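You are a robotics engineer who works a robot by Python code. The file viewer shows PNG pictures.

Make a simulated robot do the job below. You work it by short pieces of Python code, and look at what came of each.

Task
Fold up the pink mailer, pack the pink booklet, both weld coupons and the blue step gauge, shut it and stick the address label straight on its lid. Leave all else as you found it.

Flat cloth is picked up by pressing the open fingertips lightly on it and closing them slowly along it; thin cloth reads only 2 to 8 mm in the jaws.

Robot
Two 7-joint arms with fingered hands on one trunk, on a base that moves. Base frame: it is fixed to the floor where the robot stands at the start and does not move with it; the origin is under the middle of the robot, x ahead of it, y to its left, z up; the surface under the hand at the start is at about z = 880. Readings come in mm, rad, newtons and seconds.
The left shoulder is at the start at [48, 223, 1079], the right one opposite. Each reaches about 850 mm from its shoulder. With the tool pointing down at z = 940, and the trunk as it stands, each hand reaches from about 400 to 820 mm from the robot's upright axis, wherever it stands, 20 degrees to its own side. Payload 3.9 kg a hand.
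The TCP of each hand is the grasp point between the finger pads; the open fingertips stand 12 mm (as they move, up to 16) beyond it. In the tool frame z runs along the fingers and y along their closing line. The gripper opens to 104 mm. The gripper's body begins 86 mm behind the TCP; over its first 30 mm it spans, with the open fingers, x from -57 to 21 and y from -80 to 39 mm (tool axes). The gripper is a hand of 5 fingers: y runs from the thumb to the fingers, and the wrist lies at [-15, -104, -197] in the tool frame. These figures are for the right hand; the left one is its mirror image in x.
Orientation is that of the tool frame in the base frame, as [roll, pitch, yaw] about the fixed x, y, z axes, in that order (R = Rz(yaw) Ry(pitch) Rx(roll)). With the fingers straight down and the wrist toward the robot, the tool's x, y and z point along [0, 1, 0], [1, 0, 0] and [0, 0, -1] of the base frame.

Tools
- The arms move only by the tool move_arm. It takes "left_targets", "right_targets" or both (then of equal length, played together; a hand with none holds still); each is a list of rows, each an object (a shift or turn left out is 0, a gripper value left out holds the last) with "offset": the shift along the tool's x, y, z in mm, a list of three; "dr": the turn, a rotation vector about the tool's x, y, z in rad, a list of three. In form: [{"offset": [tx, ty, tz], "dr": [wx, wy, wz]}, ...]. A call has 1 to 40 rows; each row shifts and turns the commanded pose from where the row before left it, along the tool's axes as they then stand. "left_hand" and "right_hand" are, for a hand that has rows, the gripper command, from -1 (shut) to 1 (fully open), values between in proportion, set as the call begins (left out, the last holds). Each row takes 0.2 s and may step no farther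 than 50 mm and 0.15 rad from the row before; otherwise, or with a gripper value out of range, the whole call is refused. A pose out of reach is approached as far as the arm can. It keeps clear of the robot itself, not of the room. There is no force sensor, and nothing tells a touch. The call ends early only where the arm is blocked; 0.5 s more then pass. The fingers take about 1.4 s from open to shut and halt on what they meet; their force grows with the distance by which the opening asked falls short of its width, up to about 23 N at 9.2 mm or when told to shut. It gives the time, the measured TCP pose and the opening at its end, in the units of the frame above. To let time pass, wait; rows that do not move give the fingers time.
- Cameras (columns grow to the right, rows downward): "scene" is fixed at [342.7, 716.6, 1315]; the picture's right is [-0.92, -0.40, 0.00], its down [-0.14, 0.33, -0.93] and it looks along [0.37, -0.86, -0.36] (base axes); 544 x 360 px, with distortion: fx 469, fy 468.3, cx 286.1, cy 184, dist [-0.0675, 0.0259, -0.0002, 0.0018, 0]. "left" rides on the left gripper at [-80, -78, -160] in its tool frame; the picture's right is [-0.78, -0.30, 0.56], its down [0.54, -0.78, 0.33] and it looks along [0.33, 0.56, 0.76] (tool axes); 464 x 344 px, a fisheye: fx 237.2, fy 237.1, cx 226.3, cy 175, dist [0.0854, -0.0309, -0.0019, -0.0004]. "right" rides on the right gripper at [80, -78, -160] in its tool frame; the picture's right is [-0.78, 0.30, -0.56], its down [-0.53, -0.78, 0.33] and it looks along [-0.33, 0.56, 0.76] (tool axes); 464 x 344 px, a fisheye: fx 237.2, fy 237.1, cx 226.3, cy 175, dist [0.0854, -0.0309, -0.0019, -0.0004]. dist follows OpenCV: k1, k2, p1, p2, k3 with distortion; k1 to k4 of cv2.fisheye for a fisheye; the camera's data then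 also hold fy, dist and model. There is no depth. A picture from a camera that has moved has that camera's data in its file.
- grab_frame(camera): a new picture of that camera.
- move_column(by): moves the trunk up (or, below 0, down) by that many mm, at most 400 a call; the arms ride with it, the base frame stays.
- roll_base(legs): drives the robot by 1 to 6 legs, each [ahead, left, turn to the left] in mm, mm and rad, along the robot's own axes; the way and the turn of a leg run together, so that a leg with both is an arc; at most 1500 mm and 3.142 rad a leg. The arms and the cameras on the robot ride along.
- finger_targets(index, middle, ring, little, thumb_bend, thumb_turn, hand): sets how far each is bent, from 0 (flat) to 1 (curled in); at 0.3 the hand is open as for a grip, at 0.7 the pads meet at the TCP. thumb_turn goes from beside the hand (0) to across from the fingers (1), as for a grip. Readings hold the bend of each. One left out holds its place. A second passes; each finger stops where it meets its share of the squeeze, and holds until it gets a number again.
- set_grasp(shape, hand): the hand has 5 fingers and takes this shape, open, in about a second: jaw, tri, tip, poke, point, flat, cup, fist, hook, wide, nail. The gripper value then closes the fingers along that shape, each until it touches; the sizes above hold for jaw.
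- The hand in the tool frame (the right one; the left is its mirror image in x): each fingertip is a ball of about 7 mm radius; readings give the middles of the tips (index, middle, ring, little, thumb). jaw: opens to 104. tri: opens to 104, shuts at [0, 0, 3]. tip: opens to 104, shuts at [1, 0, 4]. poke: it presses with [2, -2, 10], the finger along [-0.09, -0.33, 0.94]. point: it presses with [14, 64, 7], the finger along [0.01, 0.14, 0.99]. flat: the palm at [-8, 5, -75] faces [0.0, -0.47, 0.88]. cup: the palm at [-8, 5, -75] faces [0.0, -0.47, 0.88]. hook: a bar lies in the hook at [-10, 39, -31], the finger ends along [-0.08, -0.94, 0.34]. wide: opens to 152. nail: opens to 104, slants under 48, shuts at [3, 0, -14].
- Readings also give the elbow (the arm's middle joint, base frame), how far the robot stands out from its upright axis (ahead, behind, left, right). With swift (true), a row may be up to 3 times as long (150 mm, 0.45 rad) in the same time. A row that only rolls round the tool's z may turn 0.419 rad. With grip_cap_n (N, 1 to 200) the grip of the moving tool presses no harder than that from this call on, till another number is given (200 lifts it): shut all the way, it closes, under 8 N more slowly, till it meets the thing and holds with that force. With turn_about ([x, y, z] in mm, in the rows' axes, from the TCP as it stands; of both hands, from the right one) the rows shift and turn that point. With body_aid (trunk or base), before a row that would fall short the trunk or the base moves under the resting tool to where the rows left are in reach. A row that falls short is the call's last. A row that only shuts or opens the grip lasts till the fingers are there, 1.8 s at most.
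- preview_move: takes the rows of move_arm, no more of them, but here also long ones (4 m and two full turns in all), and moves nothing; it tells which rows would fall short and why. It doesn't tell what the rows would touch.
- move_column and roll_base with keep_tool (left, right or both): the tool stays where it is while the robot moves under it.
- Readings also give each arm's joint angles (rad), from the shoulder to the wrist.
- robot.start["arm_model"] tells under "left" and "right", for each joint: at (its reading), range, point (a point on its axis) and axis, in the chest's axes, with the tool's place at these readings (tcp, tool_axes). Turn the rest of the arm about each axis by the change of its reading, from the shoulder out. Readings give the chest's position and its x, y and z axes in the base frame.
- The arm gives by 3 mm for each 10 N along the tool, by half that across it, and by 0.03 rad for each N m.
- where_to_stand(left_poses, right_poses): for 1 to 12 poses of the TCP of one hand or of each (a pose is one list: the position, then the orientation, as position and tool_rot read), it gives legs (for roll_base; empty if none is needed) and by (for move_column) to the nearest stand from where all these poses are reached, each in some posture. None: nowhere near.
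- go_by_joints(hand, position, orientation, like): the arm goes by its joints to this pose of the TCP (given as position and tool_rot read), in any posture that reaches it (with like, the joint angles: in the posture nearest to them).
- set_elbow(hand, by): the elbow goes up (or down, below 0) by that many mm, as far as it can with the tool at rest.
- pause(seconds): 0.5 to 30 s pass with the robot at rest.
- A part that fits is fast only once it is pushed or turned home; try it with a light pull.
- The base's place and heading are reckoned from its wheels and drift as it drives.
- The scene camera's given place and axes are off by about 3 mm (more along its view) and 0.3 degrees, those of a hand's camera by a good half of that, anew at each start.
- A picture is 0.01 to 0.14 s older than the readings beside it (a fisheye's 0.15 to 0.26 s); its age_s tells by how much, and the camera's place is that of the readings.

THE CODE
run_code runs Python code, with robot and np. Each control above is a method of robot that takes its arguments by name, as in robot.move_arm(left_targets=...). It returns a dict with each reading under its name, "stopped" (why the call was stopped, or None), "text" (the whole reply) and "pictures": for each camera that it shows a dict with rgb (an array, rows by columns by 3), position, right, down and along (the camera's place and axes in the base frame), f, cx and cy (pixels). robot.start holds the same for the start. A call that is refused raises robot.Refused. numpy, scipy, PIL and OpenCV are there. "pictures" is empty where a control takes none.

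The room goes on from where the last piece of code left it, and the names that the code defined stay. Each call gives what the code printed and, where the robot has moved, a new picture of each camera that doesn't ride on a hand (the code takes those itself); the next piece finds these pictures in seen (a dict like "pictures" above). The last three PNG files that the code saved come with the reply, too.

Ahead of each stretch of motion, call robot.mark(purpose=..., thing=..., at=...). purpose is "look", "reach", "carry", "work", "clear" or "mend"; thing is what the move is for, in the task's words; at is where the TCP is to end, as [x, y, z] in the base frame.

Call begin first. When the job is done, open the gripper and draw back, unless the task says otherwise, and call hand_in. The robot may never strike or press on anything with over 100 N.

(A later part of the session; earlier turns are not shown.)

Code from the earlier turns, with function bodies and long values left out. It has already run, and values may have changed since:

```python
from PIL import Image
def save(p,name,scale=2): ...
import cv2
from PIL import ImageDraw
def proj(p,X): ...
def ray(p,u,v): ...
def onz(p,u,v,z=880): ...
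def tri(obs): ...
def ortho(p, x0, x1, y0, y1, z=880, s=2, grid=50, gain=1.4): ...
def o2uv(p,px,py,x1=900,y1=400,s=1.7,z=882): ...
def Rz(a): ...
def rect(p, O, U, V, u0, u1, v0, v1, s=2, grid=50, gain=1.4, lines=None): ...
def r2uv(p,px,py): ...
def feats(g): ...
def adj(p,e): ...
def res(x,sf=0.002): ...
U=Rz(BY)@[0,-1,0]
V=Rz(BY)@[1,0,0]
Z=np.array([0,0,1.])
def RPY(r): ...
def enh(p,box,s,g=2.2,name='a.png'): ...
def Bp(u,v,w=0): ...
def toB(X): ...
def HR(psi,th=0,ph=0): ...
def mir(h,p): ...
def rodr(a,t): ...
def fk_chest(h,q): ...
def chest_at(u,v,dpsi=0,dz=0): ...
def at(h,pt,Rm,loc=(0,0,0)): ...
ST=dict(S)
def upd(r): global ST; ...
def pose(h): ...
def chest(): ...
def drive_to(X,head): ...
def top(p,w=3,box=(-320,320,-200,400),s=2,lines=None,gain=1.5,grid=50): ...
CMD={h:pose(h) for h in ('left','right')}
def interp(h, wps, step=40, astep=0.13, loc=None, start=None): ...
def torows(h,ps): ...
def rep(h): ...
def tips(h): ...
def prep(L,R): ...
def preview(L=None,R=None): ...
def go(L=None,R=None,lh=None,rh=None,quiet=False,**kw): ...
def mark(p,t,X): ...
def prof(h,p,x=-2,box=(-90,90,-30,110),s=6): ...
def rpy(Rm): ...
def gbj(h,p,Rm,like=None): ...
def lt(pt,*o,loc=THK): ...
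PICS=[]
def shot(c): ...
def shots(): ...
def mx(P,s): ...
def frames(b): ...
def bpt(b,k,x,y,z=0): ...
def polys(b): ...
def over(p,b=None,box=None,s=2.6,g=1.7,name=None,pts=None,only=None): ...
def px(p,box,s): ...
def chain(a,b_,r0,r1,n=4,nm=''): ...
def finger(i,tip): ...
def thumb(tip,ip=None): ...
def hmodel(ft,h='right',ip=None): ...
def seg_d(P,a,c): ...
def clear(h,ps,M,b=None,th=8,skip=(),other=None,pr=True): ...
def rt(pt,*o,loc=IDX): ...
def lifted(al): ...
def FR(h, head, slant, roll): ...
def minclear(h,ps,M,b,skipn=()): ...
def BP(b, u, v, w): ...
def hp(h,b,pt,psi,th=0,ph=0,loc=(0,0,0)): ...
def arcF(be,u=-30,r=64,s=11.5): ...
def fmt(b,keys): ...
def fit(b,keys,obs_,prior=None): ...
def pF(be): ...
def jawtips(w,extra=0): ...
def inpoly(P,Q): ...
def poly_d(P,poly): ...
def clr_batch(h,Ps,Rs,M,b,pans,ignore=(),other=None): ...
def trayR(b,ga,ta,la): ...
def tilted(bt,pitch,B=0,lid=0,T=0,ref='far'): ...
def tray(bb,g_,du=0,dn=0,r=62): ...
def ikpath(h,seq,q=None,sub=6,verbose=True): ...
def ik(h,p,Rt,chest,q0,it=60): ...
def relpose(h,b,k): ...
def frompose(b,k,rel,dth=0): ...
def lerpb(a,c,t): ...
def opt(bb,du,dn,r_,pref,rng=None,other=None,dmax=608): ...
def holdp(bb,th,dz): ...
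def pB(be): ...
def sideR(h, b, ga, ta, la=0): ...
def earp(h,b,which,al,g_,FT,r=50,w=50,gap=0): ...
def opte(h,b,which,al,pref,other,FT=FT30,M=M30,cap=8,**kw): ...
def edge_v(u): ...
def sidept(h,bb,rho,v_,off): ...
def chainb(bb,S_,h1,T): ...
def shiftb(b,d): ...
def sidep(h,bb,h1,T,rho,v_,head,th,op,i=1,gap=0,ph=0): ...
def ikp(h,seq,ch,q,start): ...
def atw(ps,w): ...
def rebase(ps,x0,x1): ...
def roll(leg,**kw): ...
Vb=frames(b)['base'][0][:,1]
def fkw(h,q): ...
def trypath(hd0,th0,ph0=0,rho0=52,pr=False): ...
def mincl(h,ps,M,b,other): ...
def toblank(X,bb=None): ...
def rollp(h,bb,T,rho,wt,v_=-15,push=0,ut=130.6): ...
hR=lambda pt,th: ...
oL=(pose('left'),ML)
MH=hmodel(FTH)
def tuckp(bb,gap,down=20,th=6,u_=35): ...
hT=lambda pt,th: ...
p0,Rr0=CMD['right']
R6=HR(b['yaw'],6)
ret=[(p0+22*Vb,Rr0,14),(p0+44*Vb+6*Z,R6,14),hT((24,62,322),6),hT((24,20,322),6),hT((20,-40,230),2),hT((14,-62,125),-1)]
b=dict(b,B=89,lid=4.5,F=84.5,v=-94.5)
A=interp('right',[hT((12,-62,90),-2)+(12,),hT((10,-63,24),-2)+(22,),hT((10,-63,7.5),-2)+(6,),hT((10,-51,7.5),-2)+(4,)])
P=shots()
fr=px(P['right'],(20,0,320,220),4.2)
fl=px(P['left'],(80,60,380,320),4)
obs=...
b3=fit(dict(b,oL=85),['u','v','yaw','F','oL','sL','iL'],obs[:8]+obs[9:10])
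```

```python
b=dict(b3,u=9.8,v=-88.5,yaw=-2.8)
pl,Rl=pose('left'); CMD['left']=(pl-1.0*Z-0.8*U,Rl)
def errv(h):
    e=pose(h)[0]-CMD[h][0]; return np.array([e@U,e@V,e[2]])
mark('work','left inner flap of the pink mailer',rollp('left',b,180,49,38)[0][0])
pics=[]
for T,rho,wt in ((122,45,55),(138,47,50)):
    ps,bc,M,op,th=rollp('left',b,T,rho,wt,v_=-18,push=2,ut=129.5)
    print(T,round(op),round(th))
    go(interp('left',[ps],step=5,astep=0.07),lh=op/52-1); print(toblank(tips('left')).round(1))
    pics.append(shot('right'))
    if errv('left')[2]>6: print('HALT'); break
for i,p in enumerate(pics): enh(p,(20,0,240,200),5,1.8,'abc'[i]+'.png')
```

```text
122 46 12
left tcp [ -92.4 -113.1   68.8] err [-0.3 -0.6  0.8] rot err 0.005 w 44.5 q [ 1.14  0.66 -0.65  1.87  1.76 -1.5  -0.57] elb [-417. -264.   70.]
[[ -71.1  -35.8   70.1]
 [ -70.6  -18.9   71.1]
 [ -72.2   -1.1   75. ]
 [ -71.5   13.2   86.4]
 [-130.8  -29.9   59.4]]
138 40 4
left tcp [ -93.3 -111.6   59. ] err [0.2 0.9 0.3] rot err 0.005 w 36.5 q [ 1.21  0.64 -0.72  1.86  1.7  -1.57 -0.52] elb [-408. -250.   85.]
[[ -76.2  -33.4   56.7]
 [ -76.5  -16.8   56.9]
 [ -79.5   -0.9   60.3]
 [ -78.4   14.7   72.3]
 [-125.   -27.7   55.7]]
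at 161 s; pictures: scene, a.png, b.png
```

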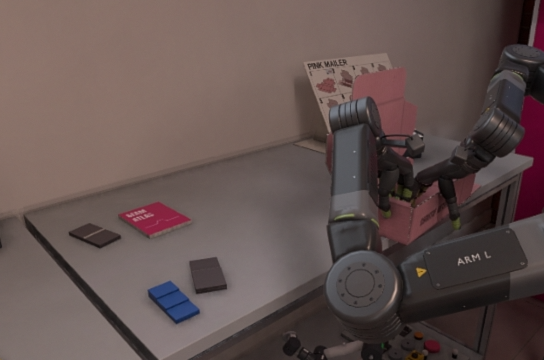

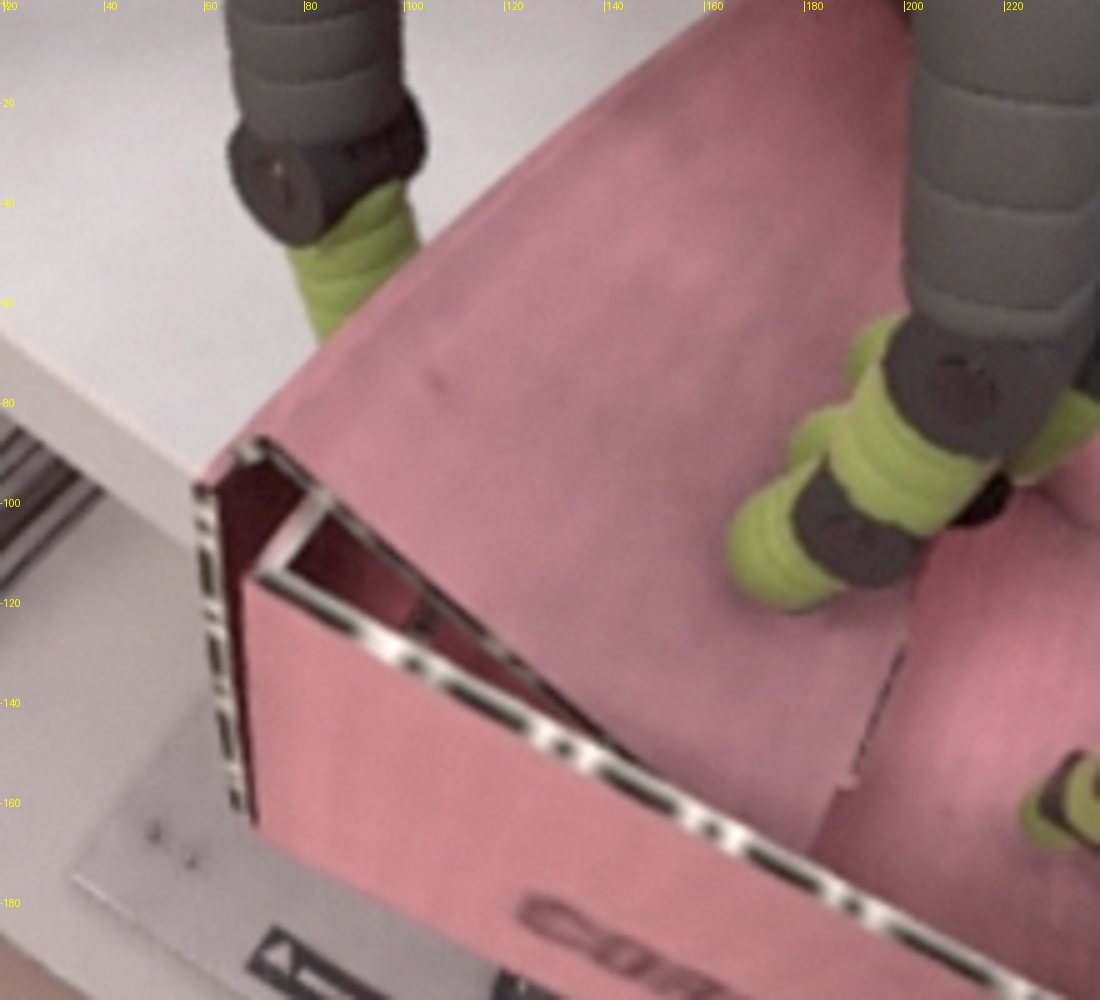

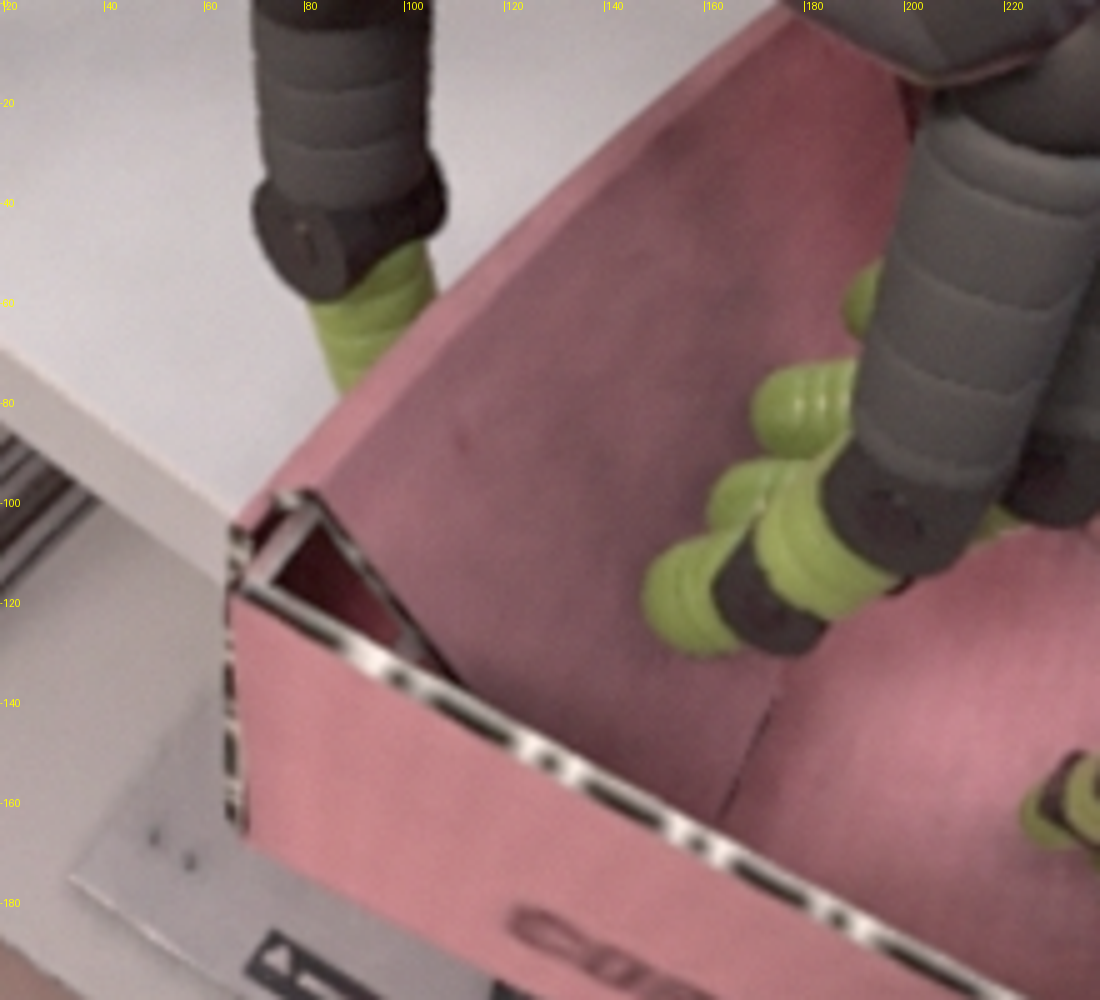

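```python
pics=[]
for T,rho,wt,extra in ((153,48,46,0),(168,49,42,0),(180,49,39,-3)):
    ps,bc,M,op,th=rollp('left',b,T,rho,wt,v_=-18,push=1,ut=128)
    print(T,round(op),round(th))
    go(interp('left',[ps],step=5,astep=0.07),lh=(op+extra)/52-1); print(toblank(tips('left')).round(1))
    pics.append(shot('right'))
    if errv('left')[2]>6: print('HALT'); break
for i,p in enumerate(pics): enh(p,(20,0,240,200),5,1.8,'abc'[i]+'.png')
```

```text
153 31 -3
left tcp [ -95.8 -111.3   53.6] err [-0.1  1.1  2.2] rot err 0.005 w 31.3 q [ 1.26  0.61 -0.78  1.86  1.65 -1.64 -0.48] elb [-398. -239.   96.]
[[ -85.7  -33.4   50. ]
 [ -85.2  -16.7   49.4]
 [ -85.5   -0.7   51.9]
 [ -82.2   15.1   65. ]
 [-122.7  -27.9   52.8]]
168 21 -10
left tcp [-102.5 -113.1   47.3] err [-2.2 -1.   2.8] rot err 0.003 w 22.0 q [ 1.32  0.58 -0.85  1.86  1.59 -1.71 -0.44] elb [-392. -230.  106.]
[[-100.5  -34.7   44.1]
 [ -97.8  -19.9   44.1]
 [ -96.6   -1.7   44.2]
 [ -91.9   12.    56.1]
 [-121.5  -30.5   49. ]]
180 11 -15
left tcp [-102.3 -111.6   45.5] err [2.7 0.3 5.2] rot err 0.003 w 14.6 q [ 1.36  0.56 -0.9   1.85  1.56 -1.76 -0.41] elb [-382. -224.  113.]
[[-1.017e+02 -3.380e+01  4.100e+01]
 [-9.970e+01 -1.790e+01  4.090e+01]
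 [-9.990e+01 -1.000e-01  4.230e+01]
 [-9.510e+01  1.490e+01  5.350e+01]
 [-1.195e+02 -2.860e+01  4.670e+01]]
at 164 s; pictures: scene, a.png, b.png, c.png
```

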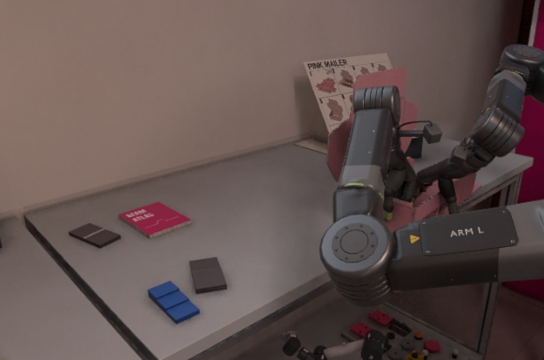

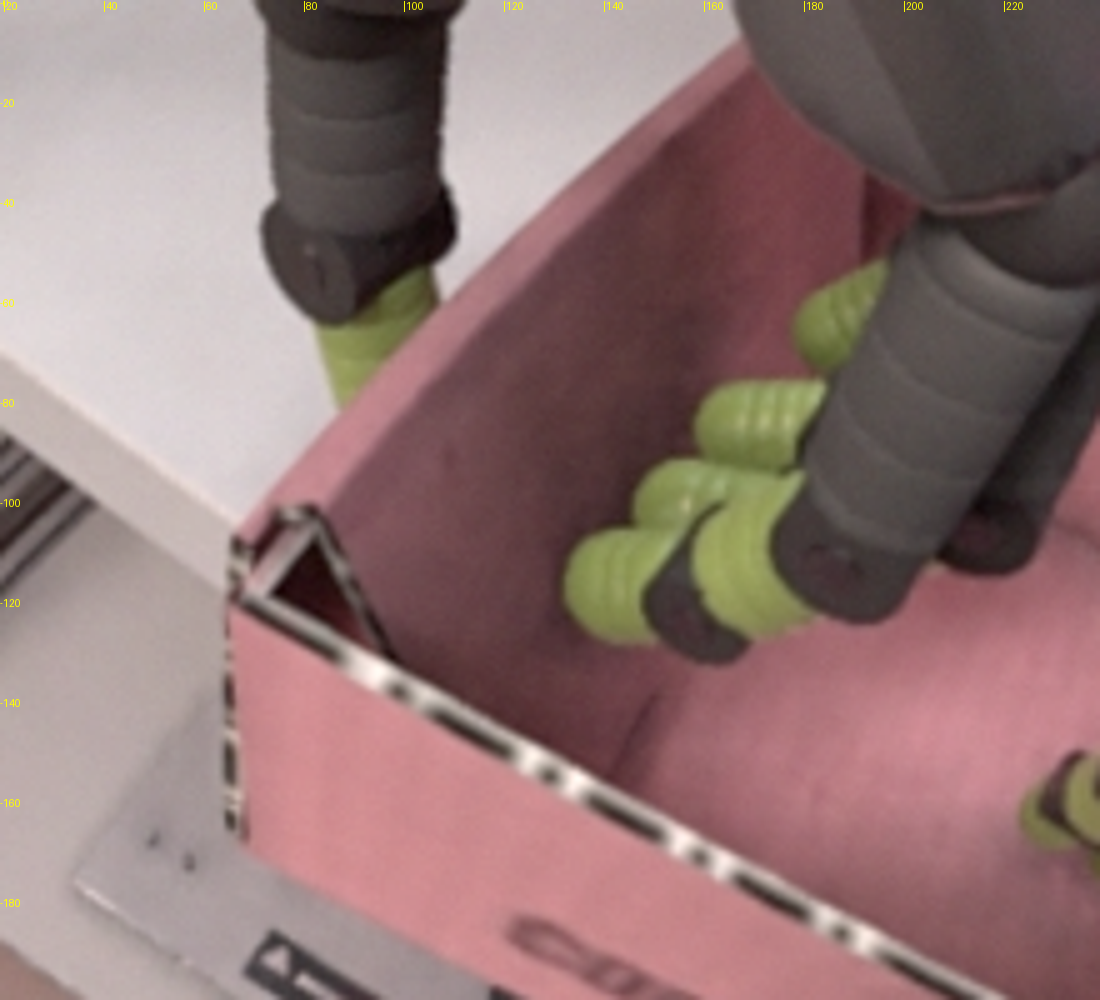

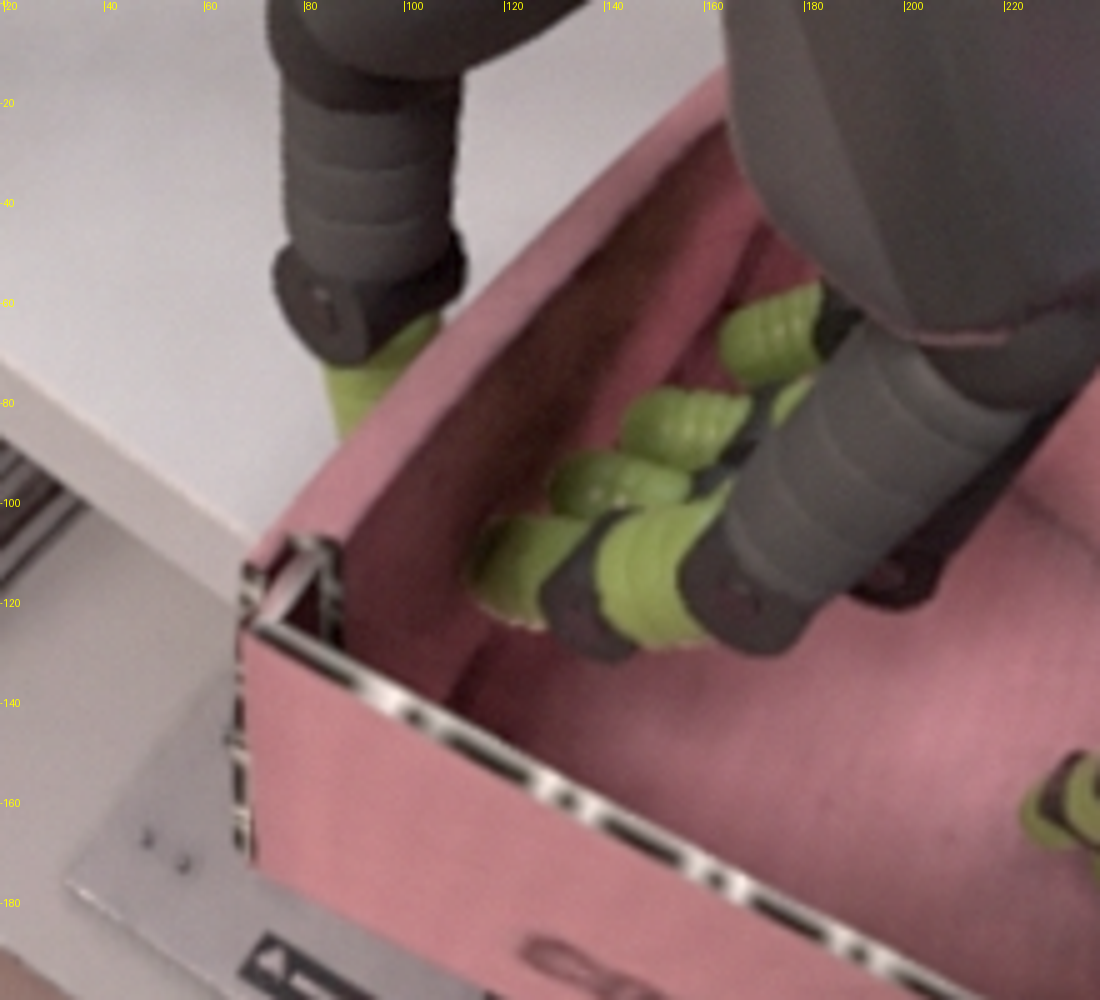

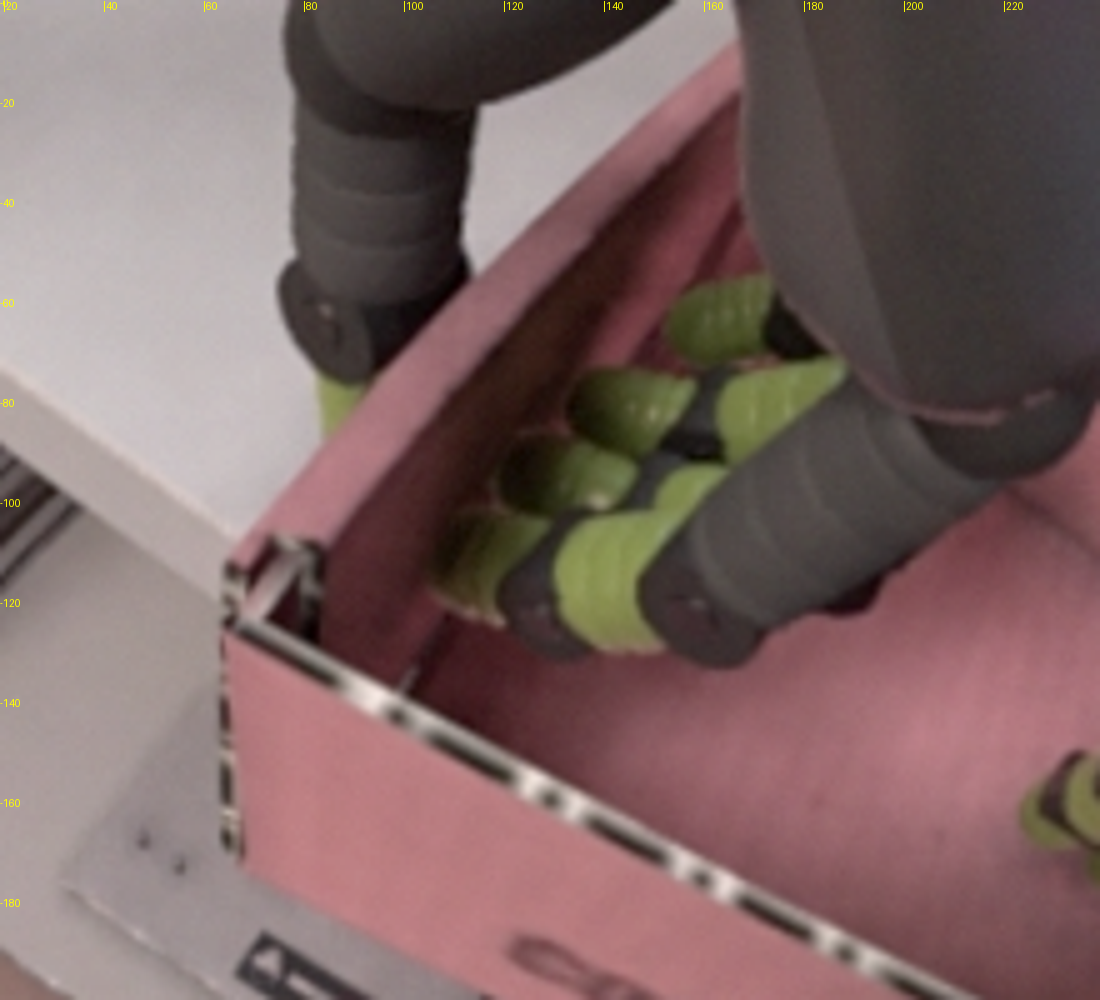

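```python
go([CMD['left']],lh=-1); print(toblank(tips('left')).round(1))
P1=shot('right')
p0,Rr0=CMD['left']
mark('clear','left side wall of the pink mailer',p0+75*Z)
up=hp('left',b,(-112,-25,112),-88,0,0)
go([(p0+3*Z,Rr0),(p0+5*Z,Rr0)]+interp('left',[up],step=25,start=(p0+5*Z,Rr0)),lh=60/52-1)
P=shots()
enh(P1,(20,0,240,200),5,1.8,'a.png'); enh(P['right'],(20,0,240,200),5,1.8,'b.png'); enh(P['left'],(120,100,380,344),4.5,2.0,'c.png')
```

```text
left tcp [-102.  -111.4   45.9] err [3.  0.5 5.6] rot err 0.006 w 11.4 q [ 1.36  0.55 -0.9   1.85  1.56 -1.76 -0.41] elb [-382. -224.  113.]
[[-102.1  -35.    40.5]
 [-101.2  -17.2   41. ]
 [-101.7   -1.4   43.5]
 [ -97.3   14.5   54.4]
 [-120.2  -27.9   47.5]]
left tcp [-103.9 -108.5  112.3] err [-0.7 -0.5  0.3] rot err 0.003 w 59.7 q [ 1.35  0.61 -0.7   1.83  1.74 -1.69 -0.42] elb [-400. -227.  120.]
at 167 s; pictures: scene, a.png, b.png, c.png
```

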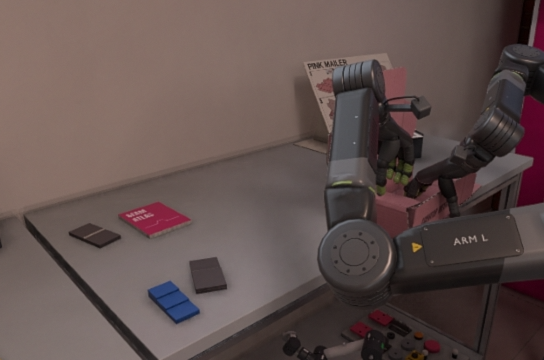

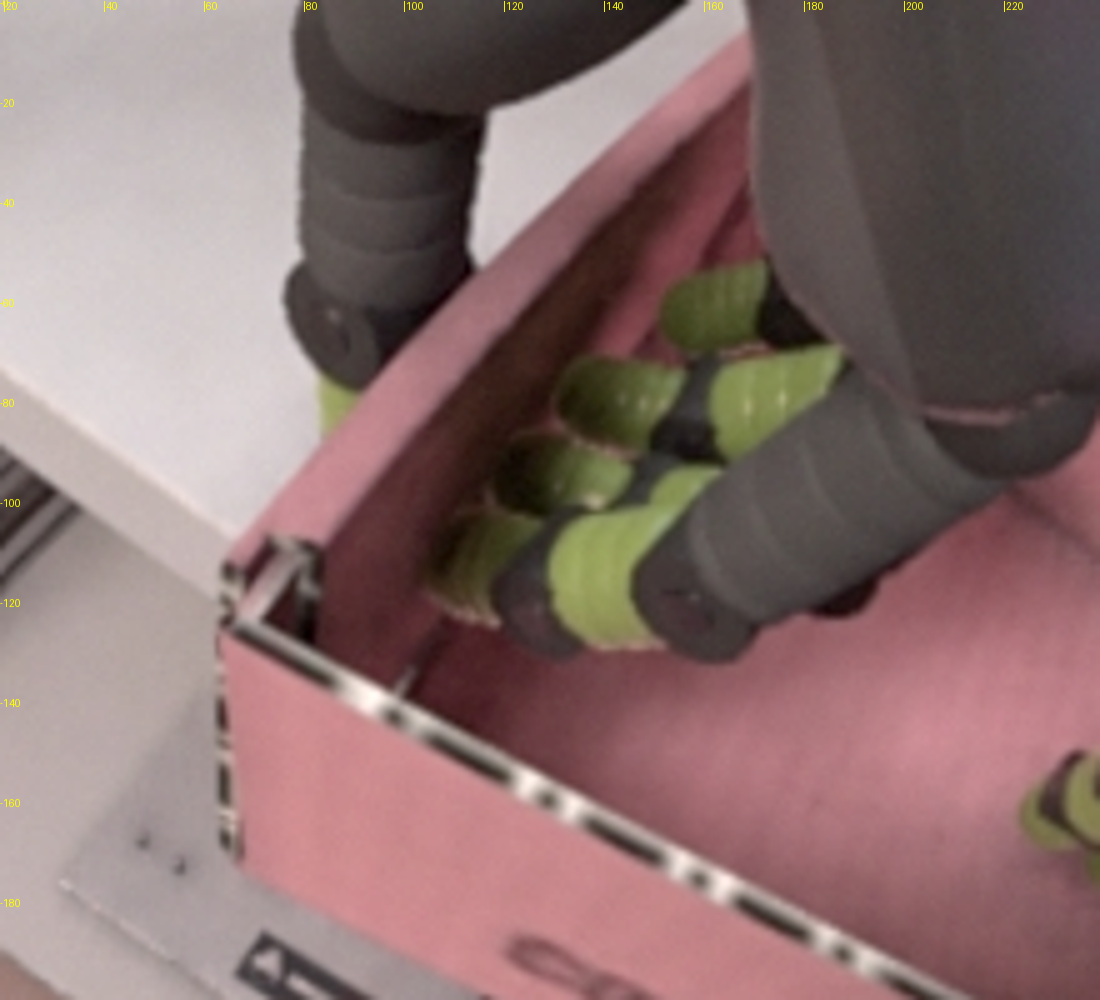

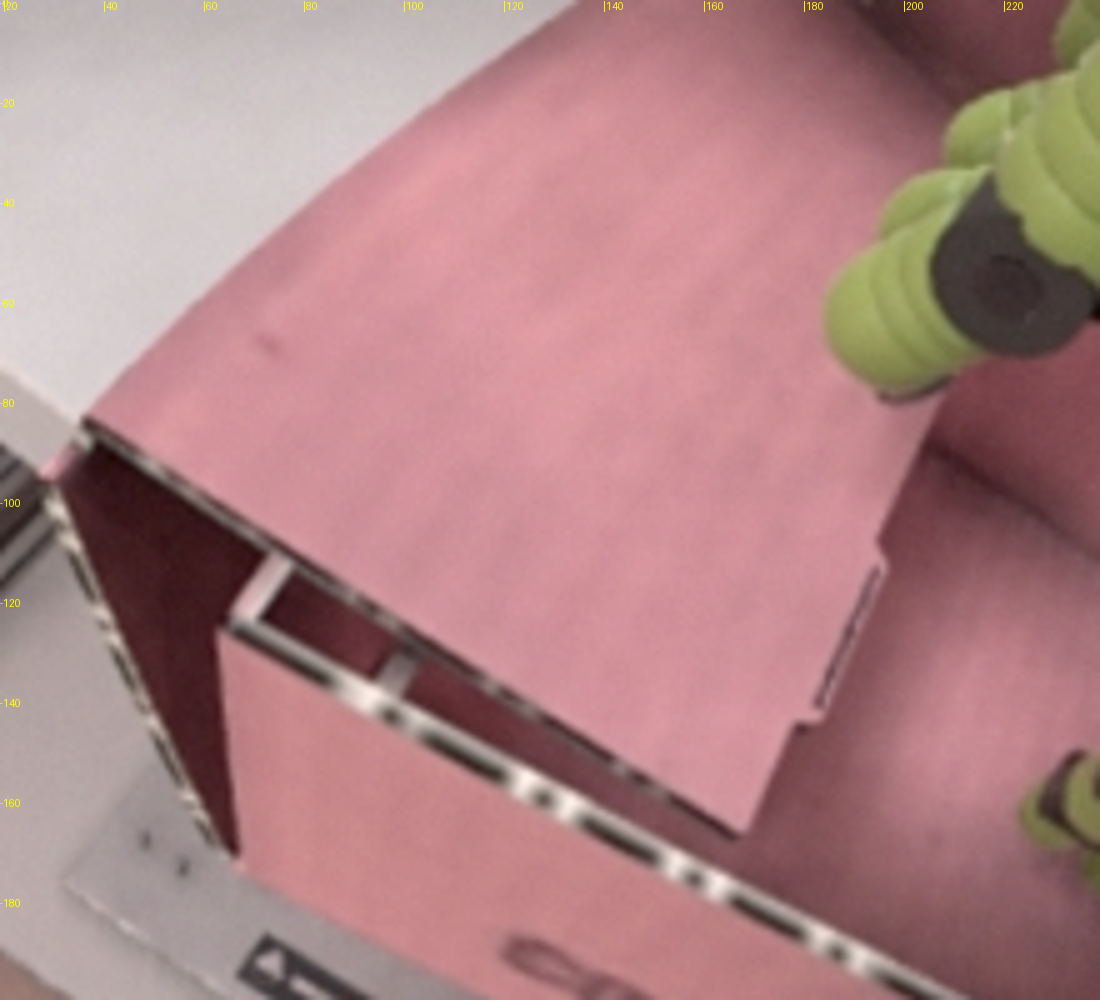

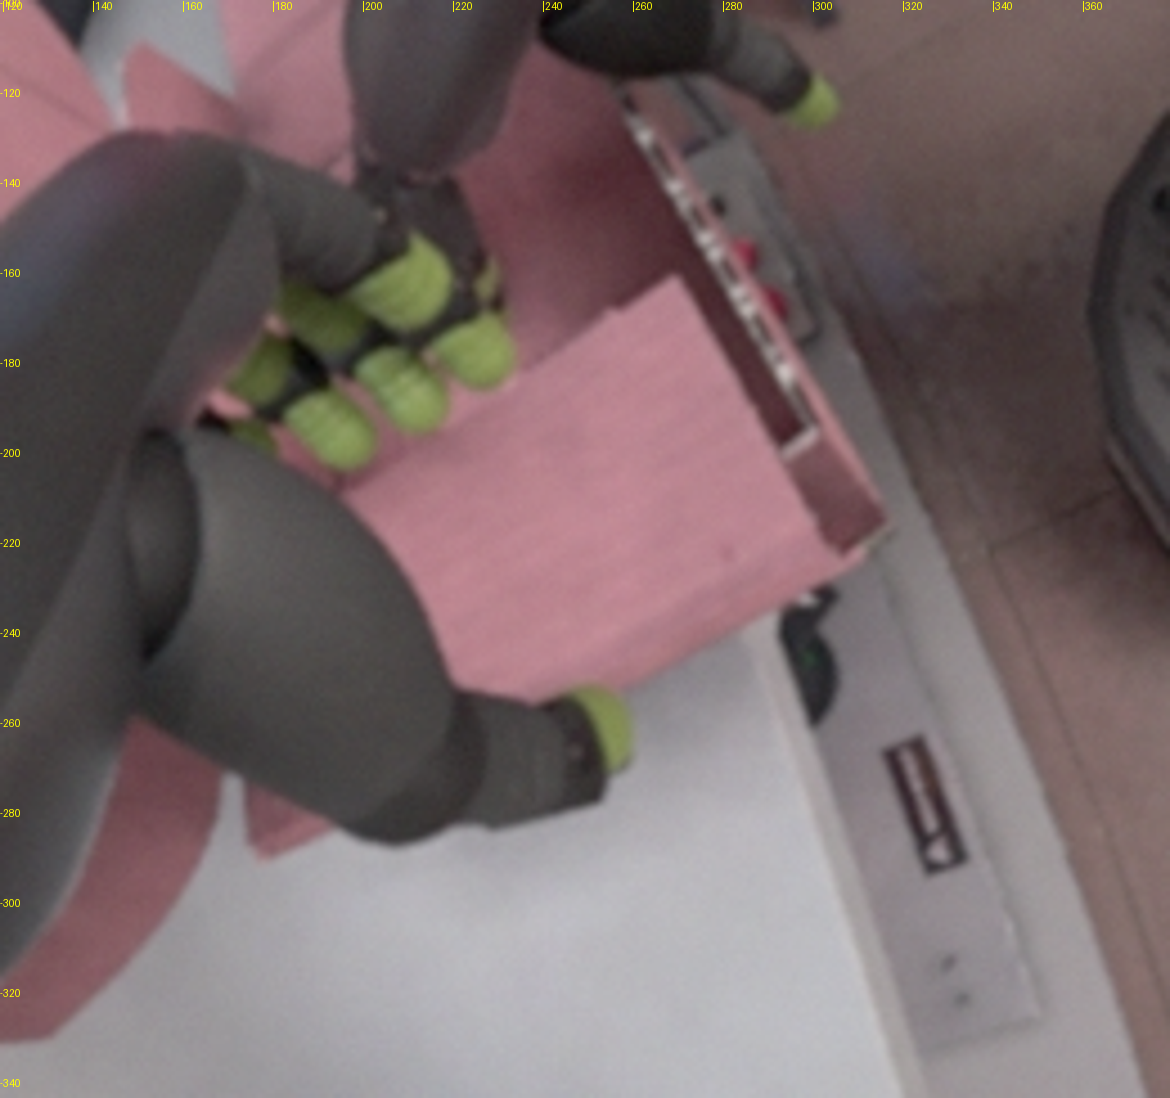

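```python
Psq=P1
a=enh(Psq,(55,95,125,185),12,2.2,None); c=enh(P['right'],(55,95,125,185),12,2.2,None)
im=Image.new('RGB',(a.width*2,a.height)); im.paste(a,(0,0)); im.paste(c,(a.width,0)); im.save('a.png')
enh(Psq,(130,0,200,80),13,2.4,'b.png')
enh(P['right'],(150,90,215,175),13,1.6,'c.png')
```

```text
at 167 s; pictures: a.png, b.png, c.png
```

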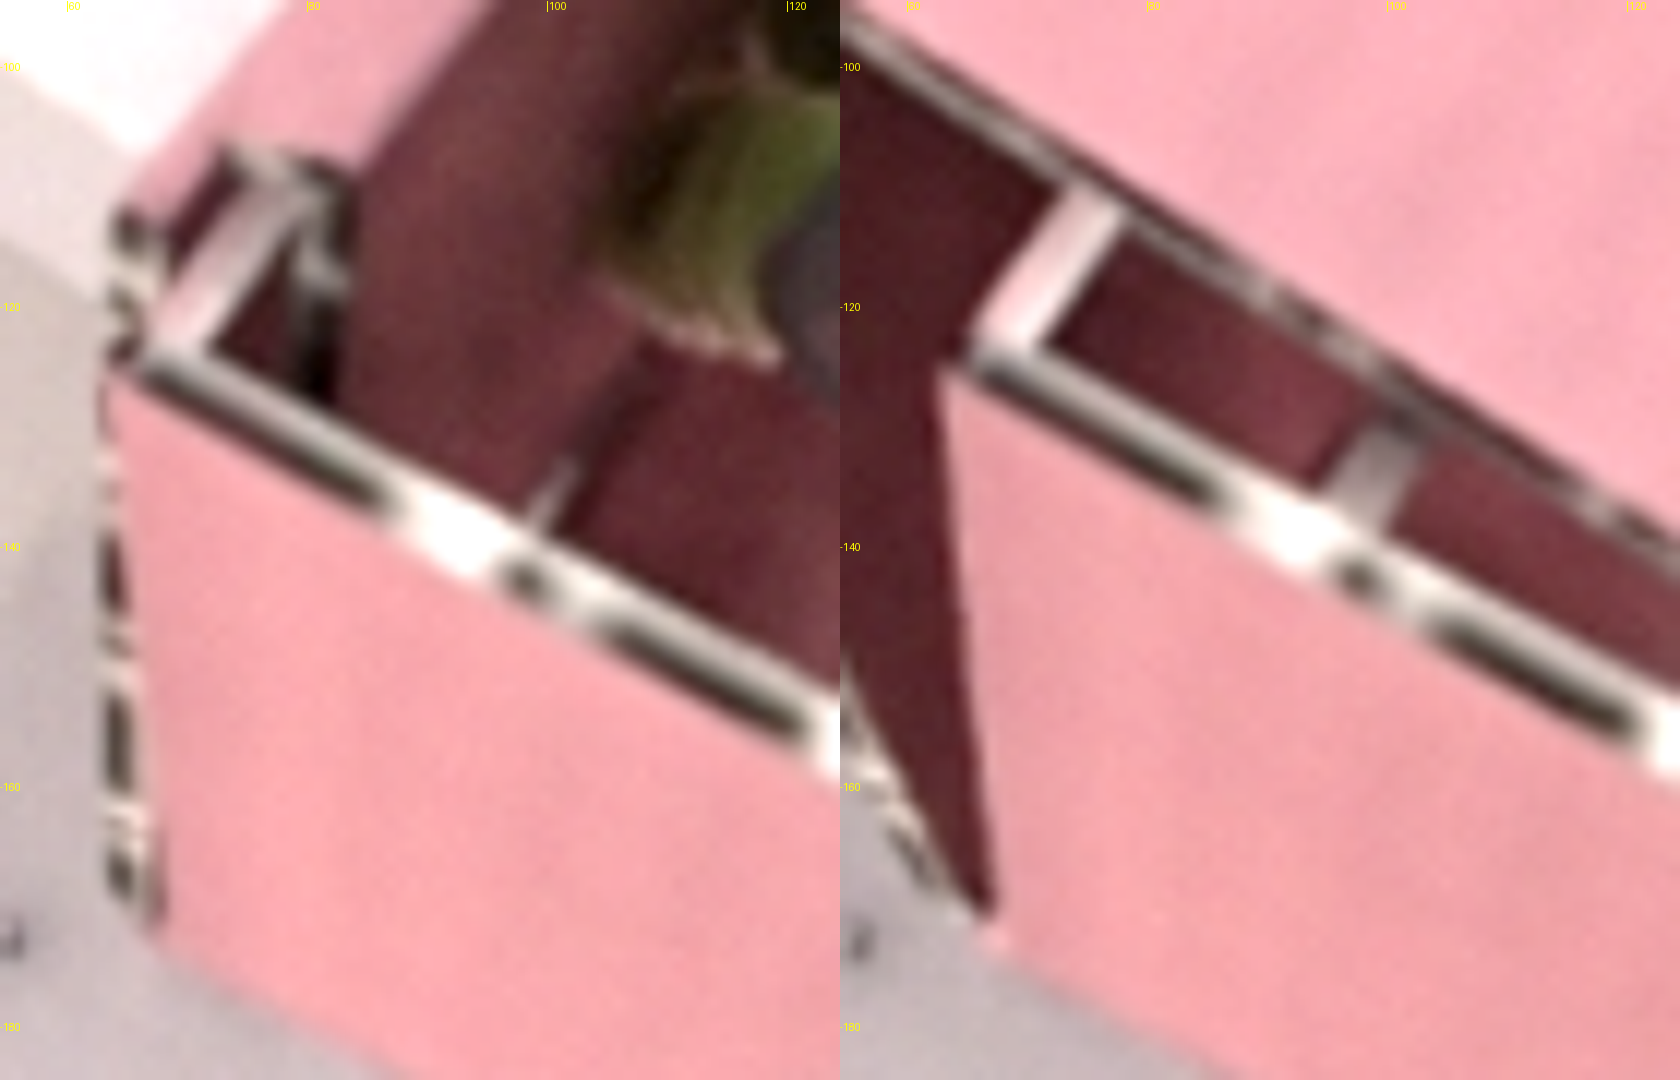

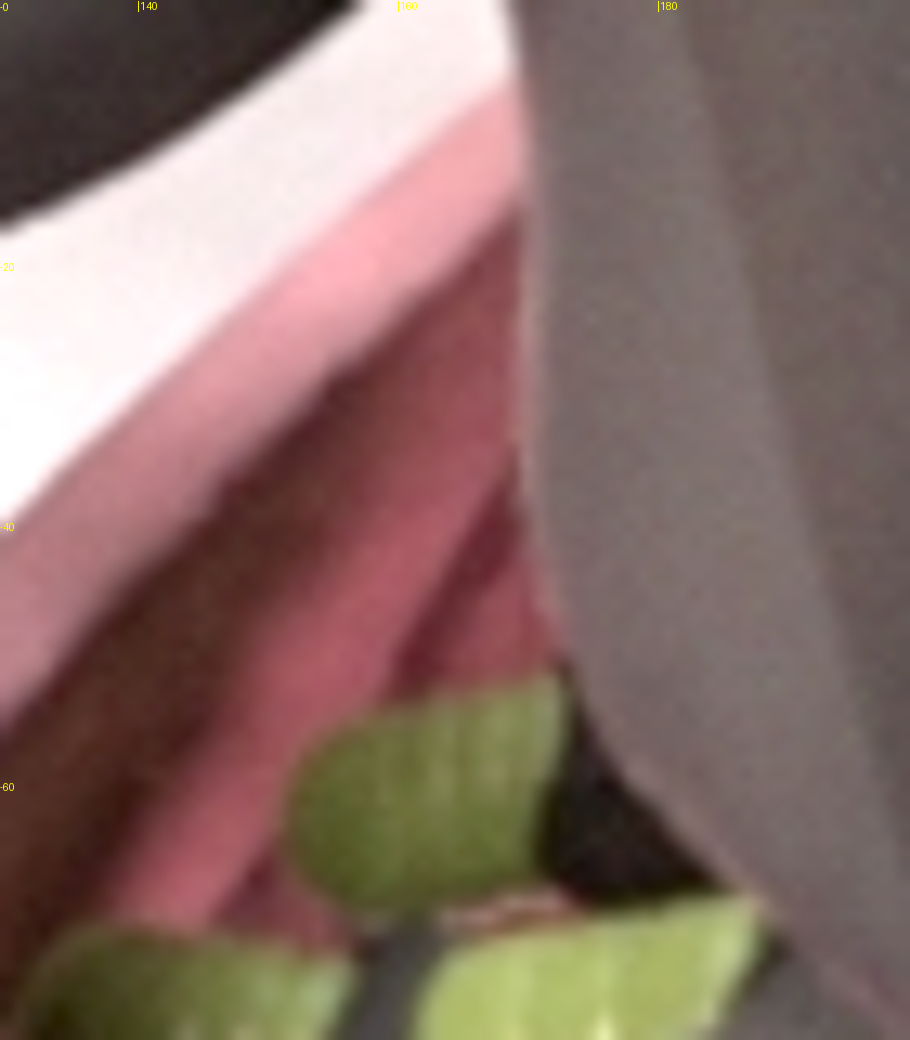

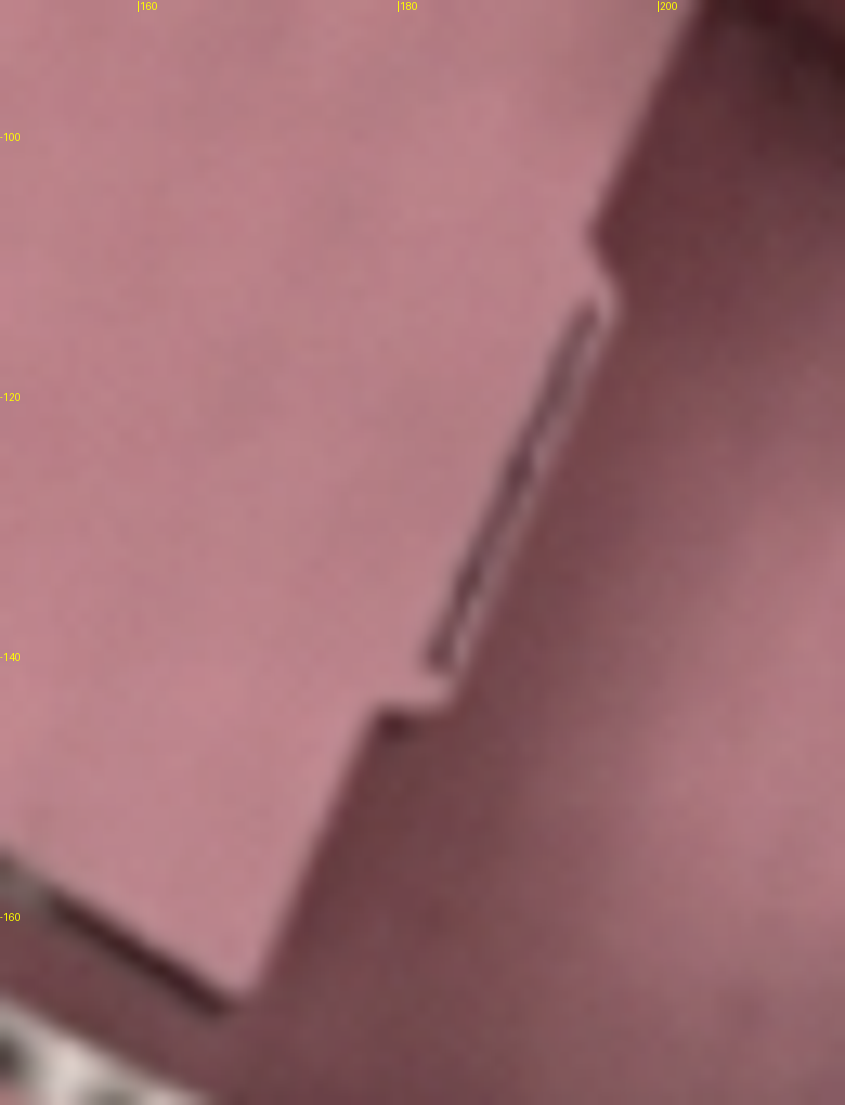

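```python
RPs=[p for p in PICS if p['name']=='right'][-7:]
def rectplane(p,bb,org,ex,ey,xr,yr,s,g=2.0):
    Rb,t=frames(dict(bb,w=0))['base']
    xs=np.arange(xr[0],xr[1],1/s); ys=np.arange(yr[1],yr[0],-1/s); Xg,Yg=np.meshgrid(xs,ys)
    L=np.array(org,float)+Xg[...,None]*np.array(ex,float)+Yg[...,None]*np.array(ey,float)
    uv=proj(p,L.reshape(-1,3)@Rb.T+t).reshape(*Xg.shape,2).astype(np.float32)
    im=cv2.remap(p['rgb'],uv[...,0],uv[...,1],cv2.INTER_CUBIC); im=Image.fromarray(np.clip(im*float(g),0,255).astype(np.uint8)); d=ImageDraw.Draw(im)
    st=10 if xr[1]-xr[0]<150 else 20
    for x in range(int(np.ceil(xr[0]/st))*st,int(xr[1]),st): d.line([((x-xr[0])*s,0),((x-xr[0])*s,8)],fill=(255,255,0)); d.text(((x-xr[0])*s+2,8),str(x),fill=(255,255,0))
    for y in range(int(np.ceil(yr[0]/st))*st,int(yr[1]),st): d.line([(0,(yr[1]-y)*s),(8,(yr[1]-y)*s)],fill=(255,255,0)); d.text((10,(yr[1]-y)*s),str(y),fill=(255,255,0))
    return im
ims=[rectplane(p,b,(0,-73,0),(1,0,0),(0,0,1),(-130,-90),(55,100),11) for p in RPs[:6]]
im=Image.new('RGB',(ims[0].width*3,ims[0].height*2))
for i,x in enumerate(ims): im.paste(x,((i%3)*x.width,(i//3)*x.height))
im.save('a.png')
ims=[rectplane(p,b,(0,0,2.5),(1,0,0),(0,1,0),(-130,-80),(-70,70),7,2.6) for p in RPs[3:7]]
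im=Image.new('RGB',(ims[0].width*4,ims[0].height))
for i,x in enumerate(ims): im.paste(x,(i*x.width,0))
im.save('b.png')
```

```text
at 167 s; pictures: a.png, b.png
```

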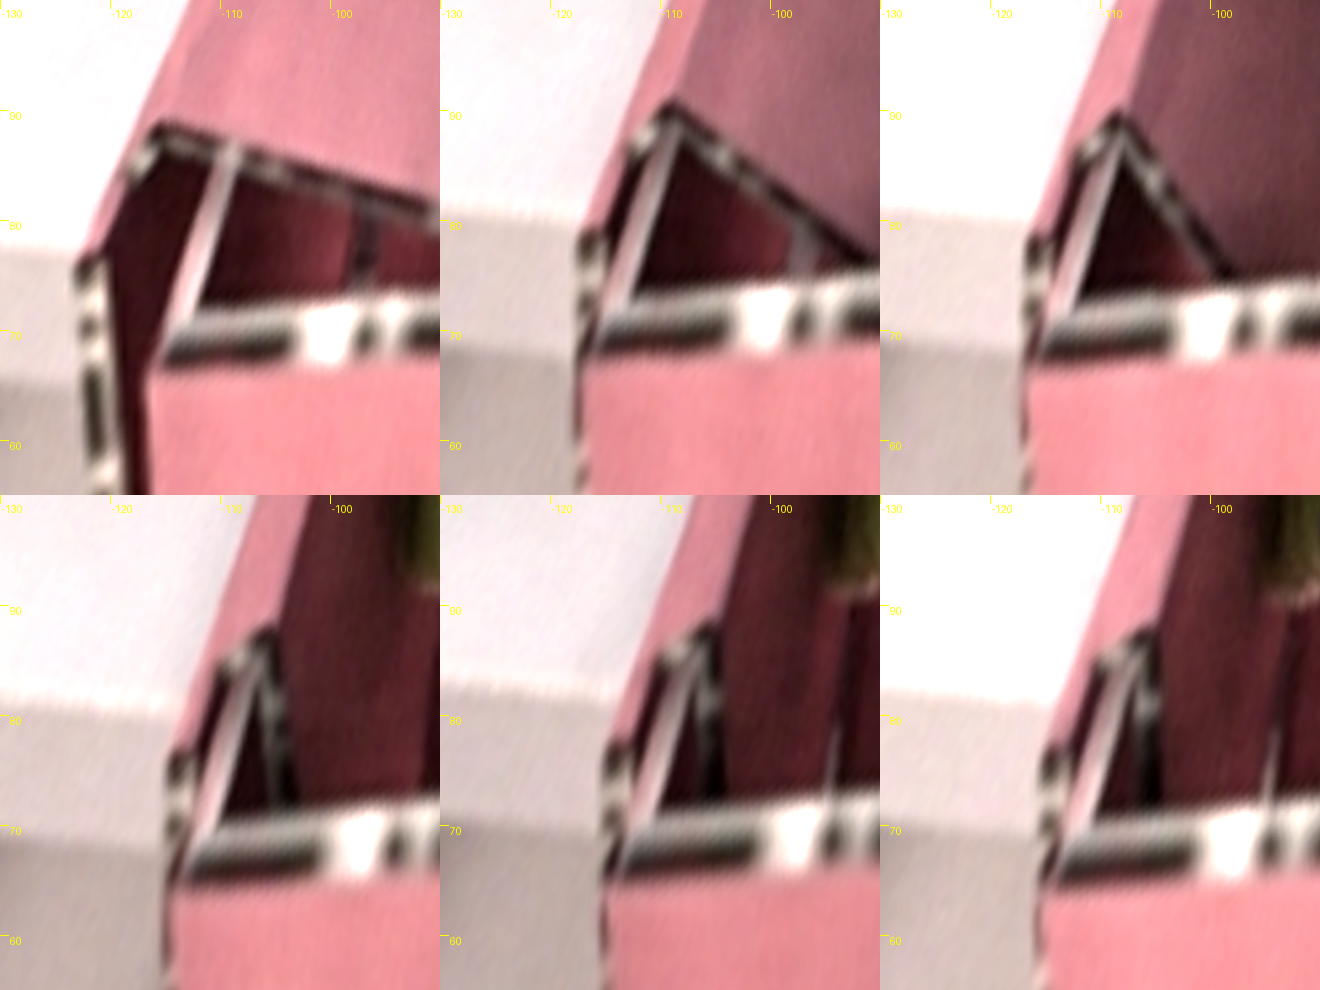

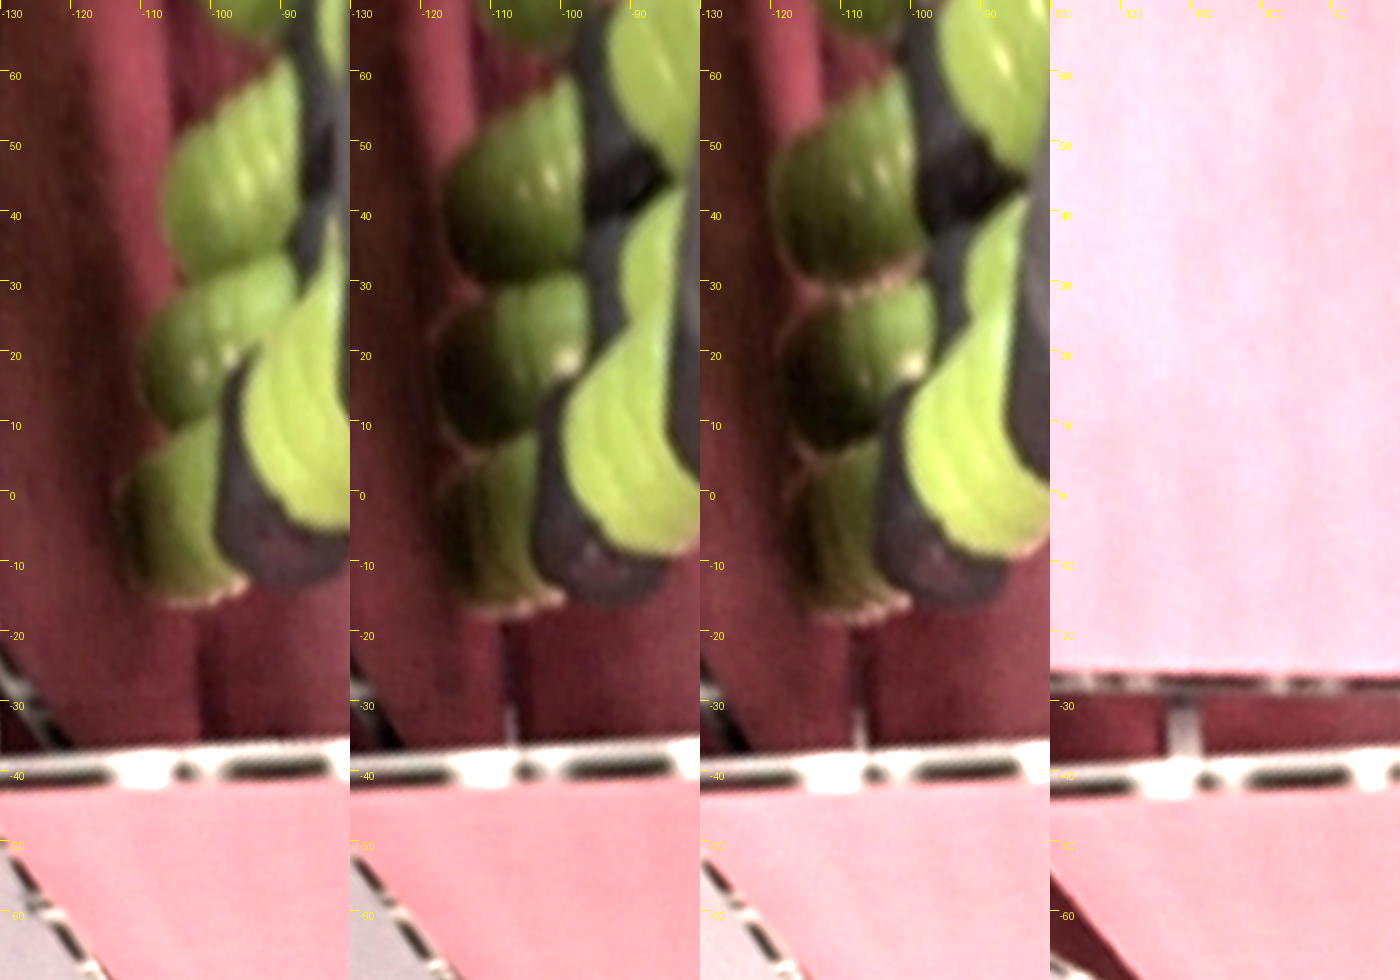

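```python
allR=[p for p in PICS if p['name']=='right']
print([round(p.get('time_s',0)) for p in allR][-18:], len(allR))
b0=dict(b,u=6.4,v=-95,yaw=-5)
sel=[(allR[-16],b0),(allR[-15],b0),(allR[-14],b0),(allR[-13],b0),(allR[-12],b0),(allR[-1],b)]
ims=[rectplane(p,bb,(0,-73,0),(1,0,0),(0,0,1),(-145,-95),(55,105),9) for p,bb in sel]
im=Image.new('RGB',(ims[0].width*3,ims[0].height*2))
for i,x in enumerate(ims): im.paste(x,((i%3)*x.width,(i//3)*x.height))
im.save('a.png')
```

```text
[0, 0, 0, 0, 0, 0, 0, 0, 0, 0, 0, 0, 0, 0, 0, 0, 0, 0] 48
at 167 s; pictures: a.png
```

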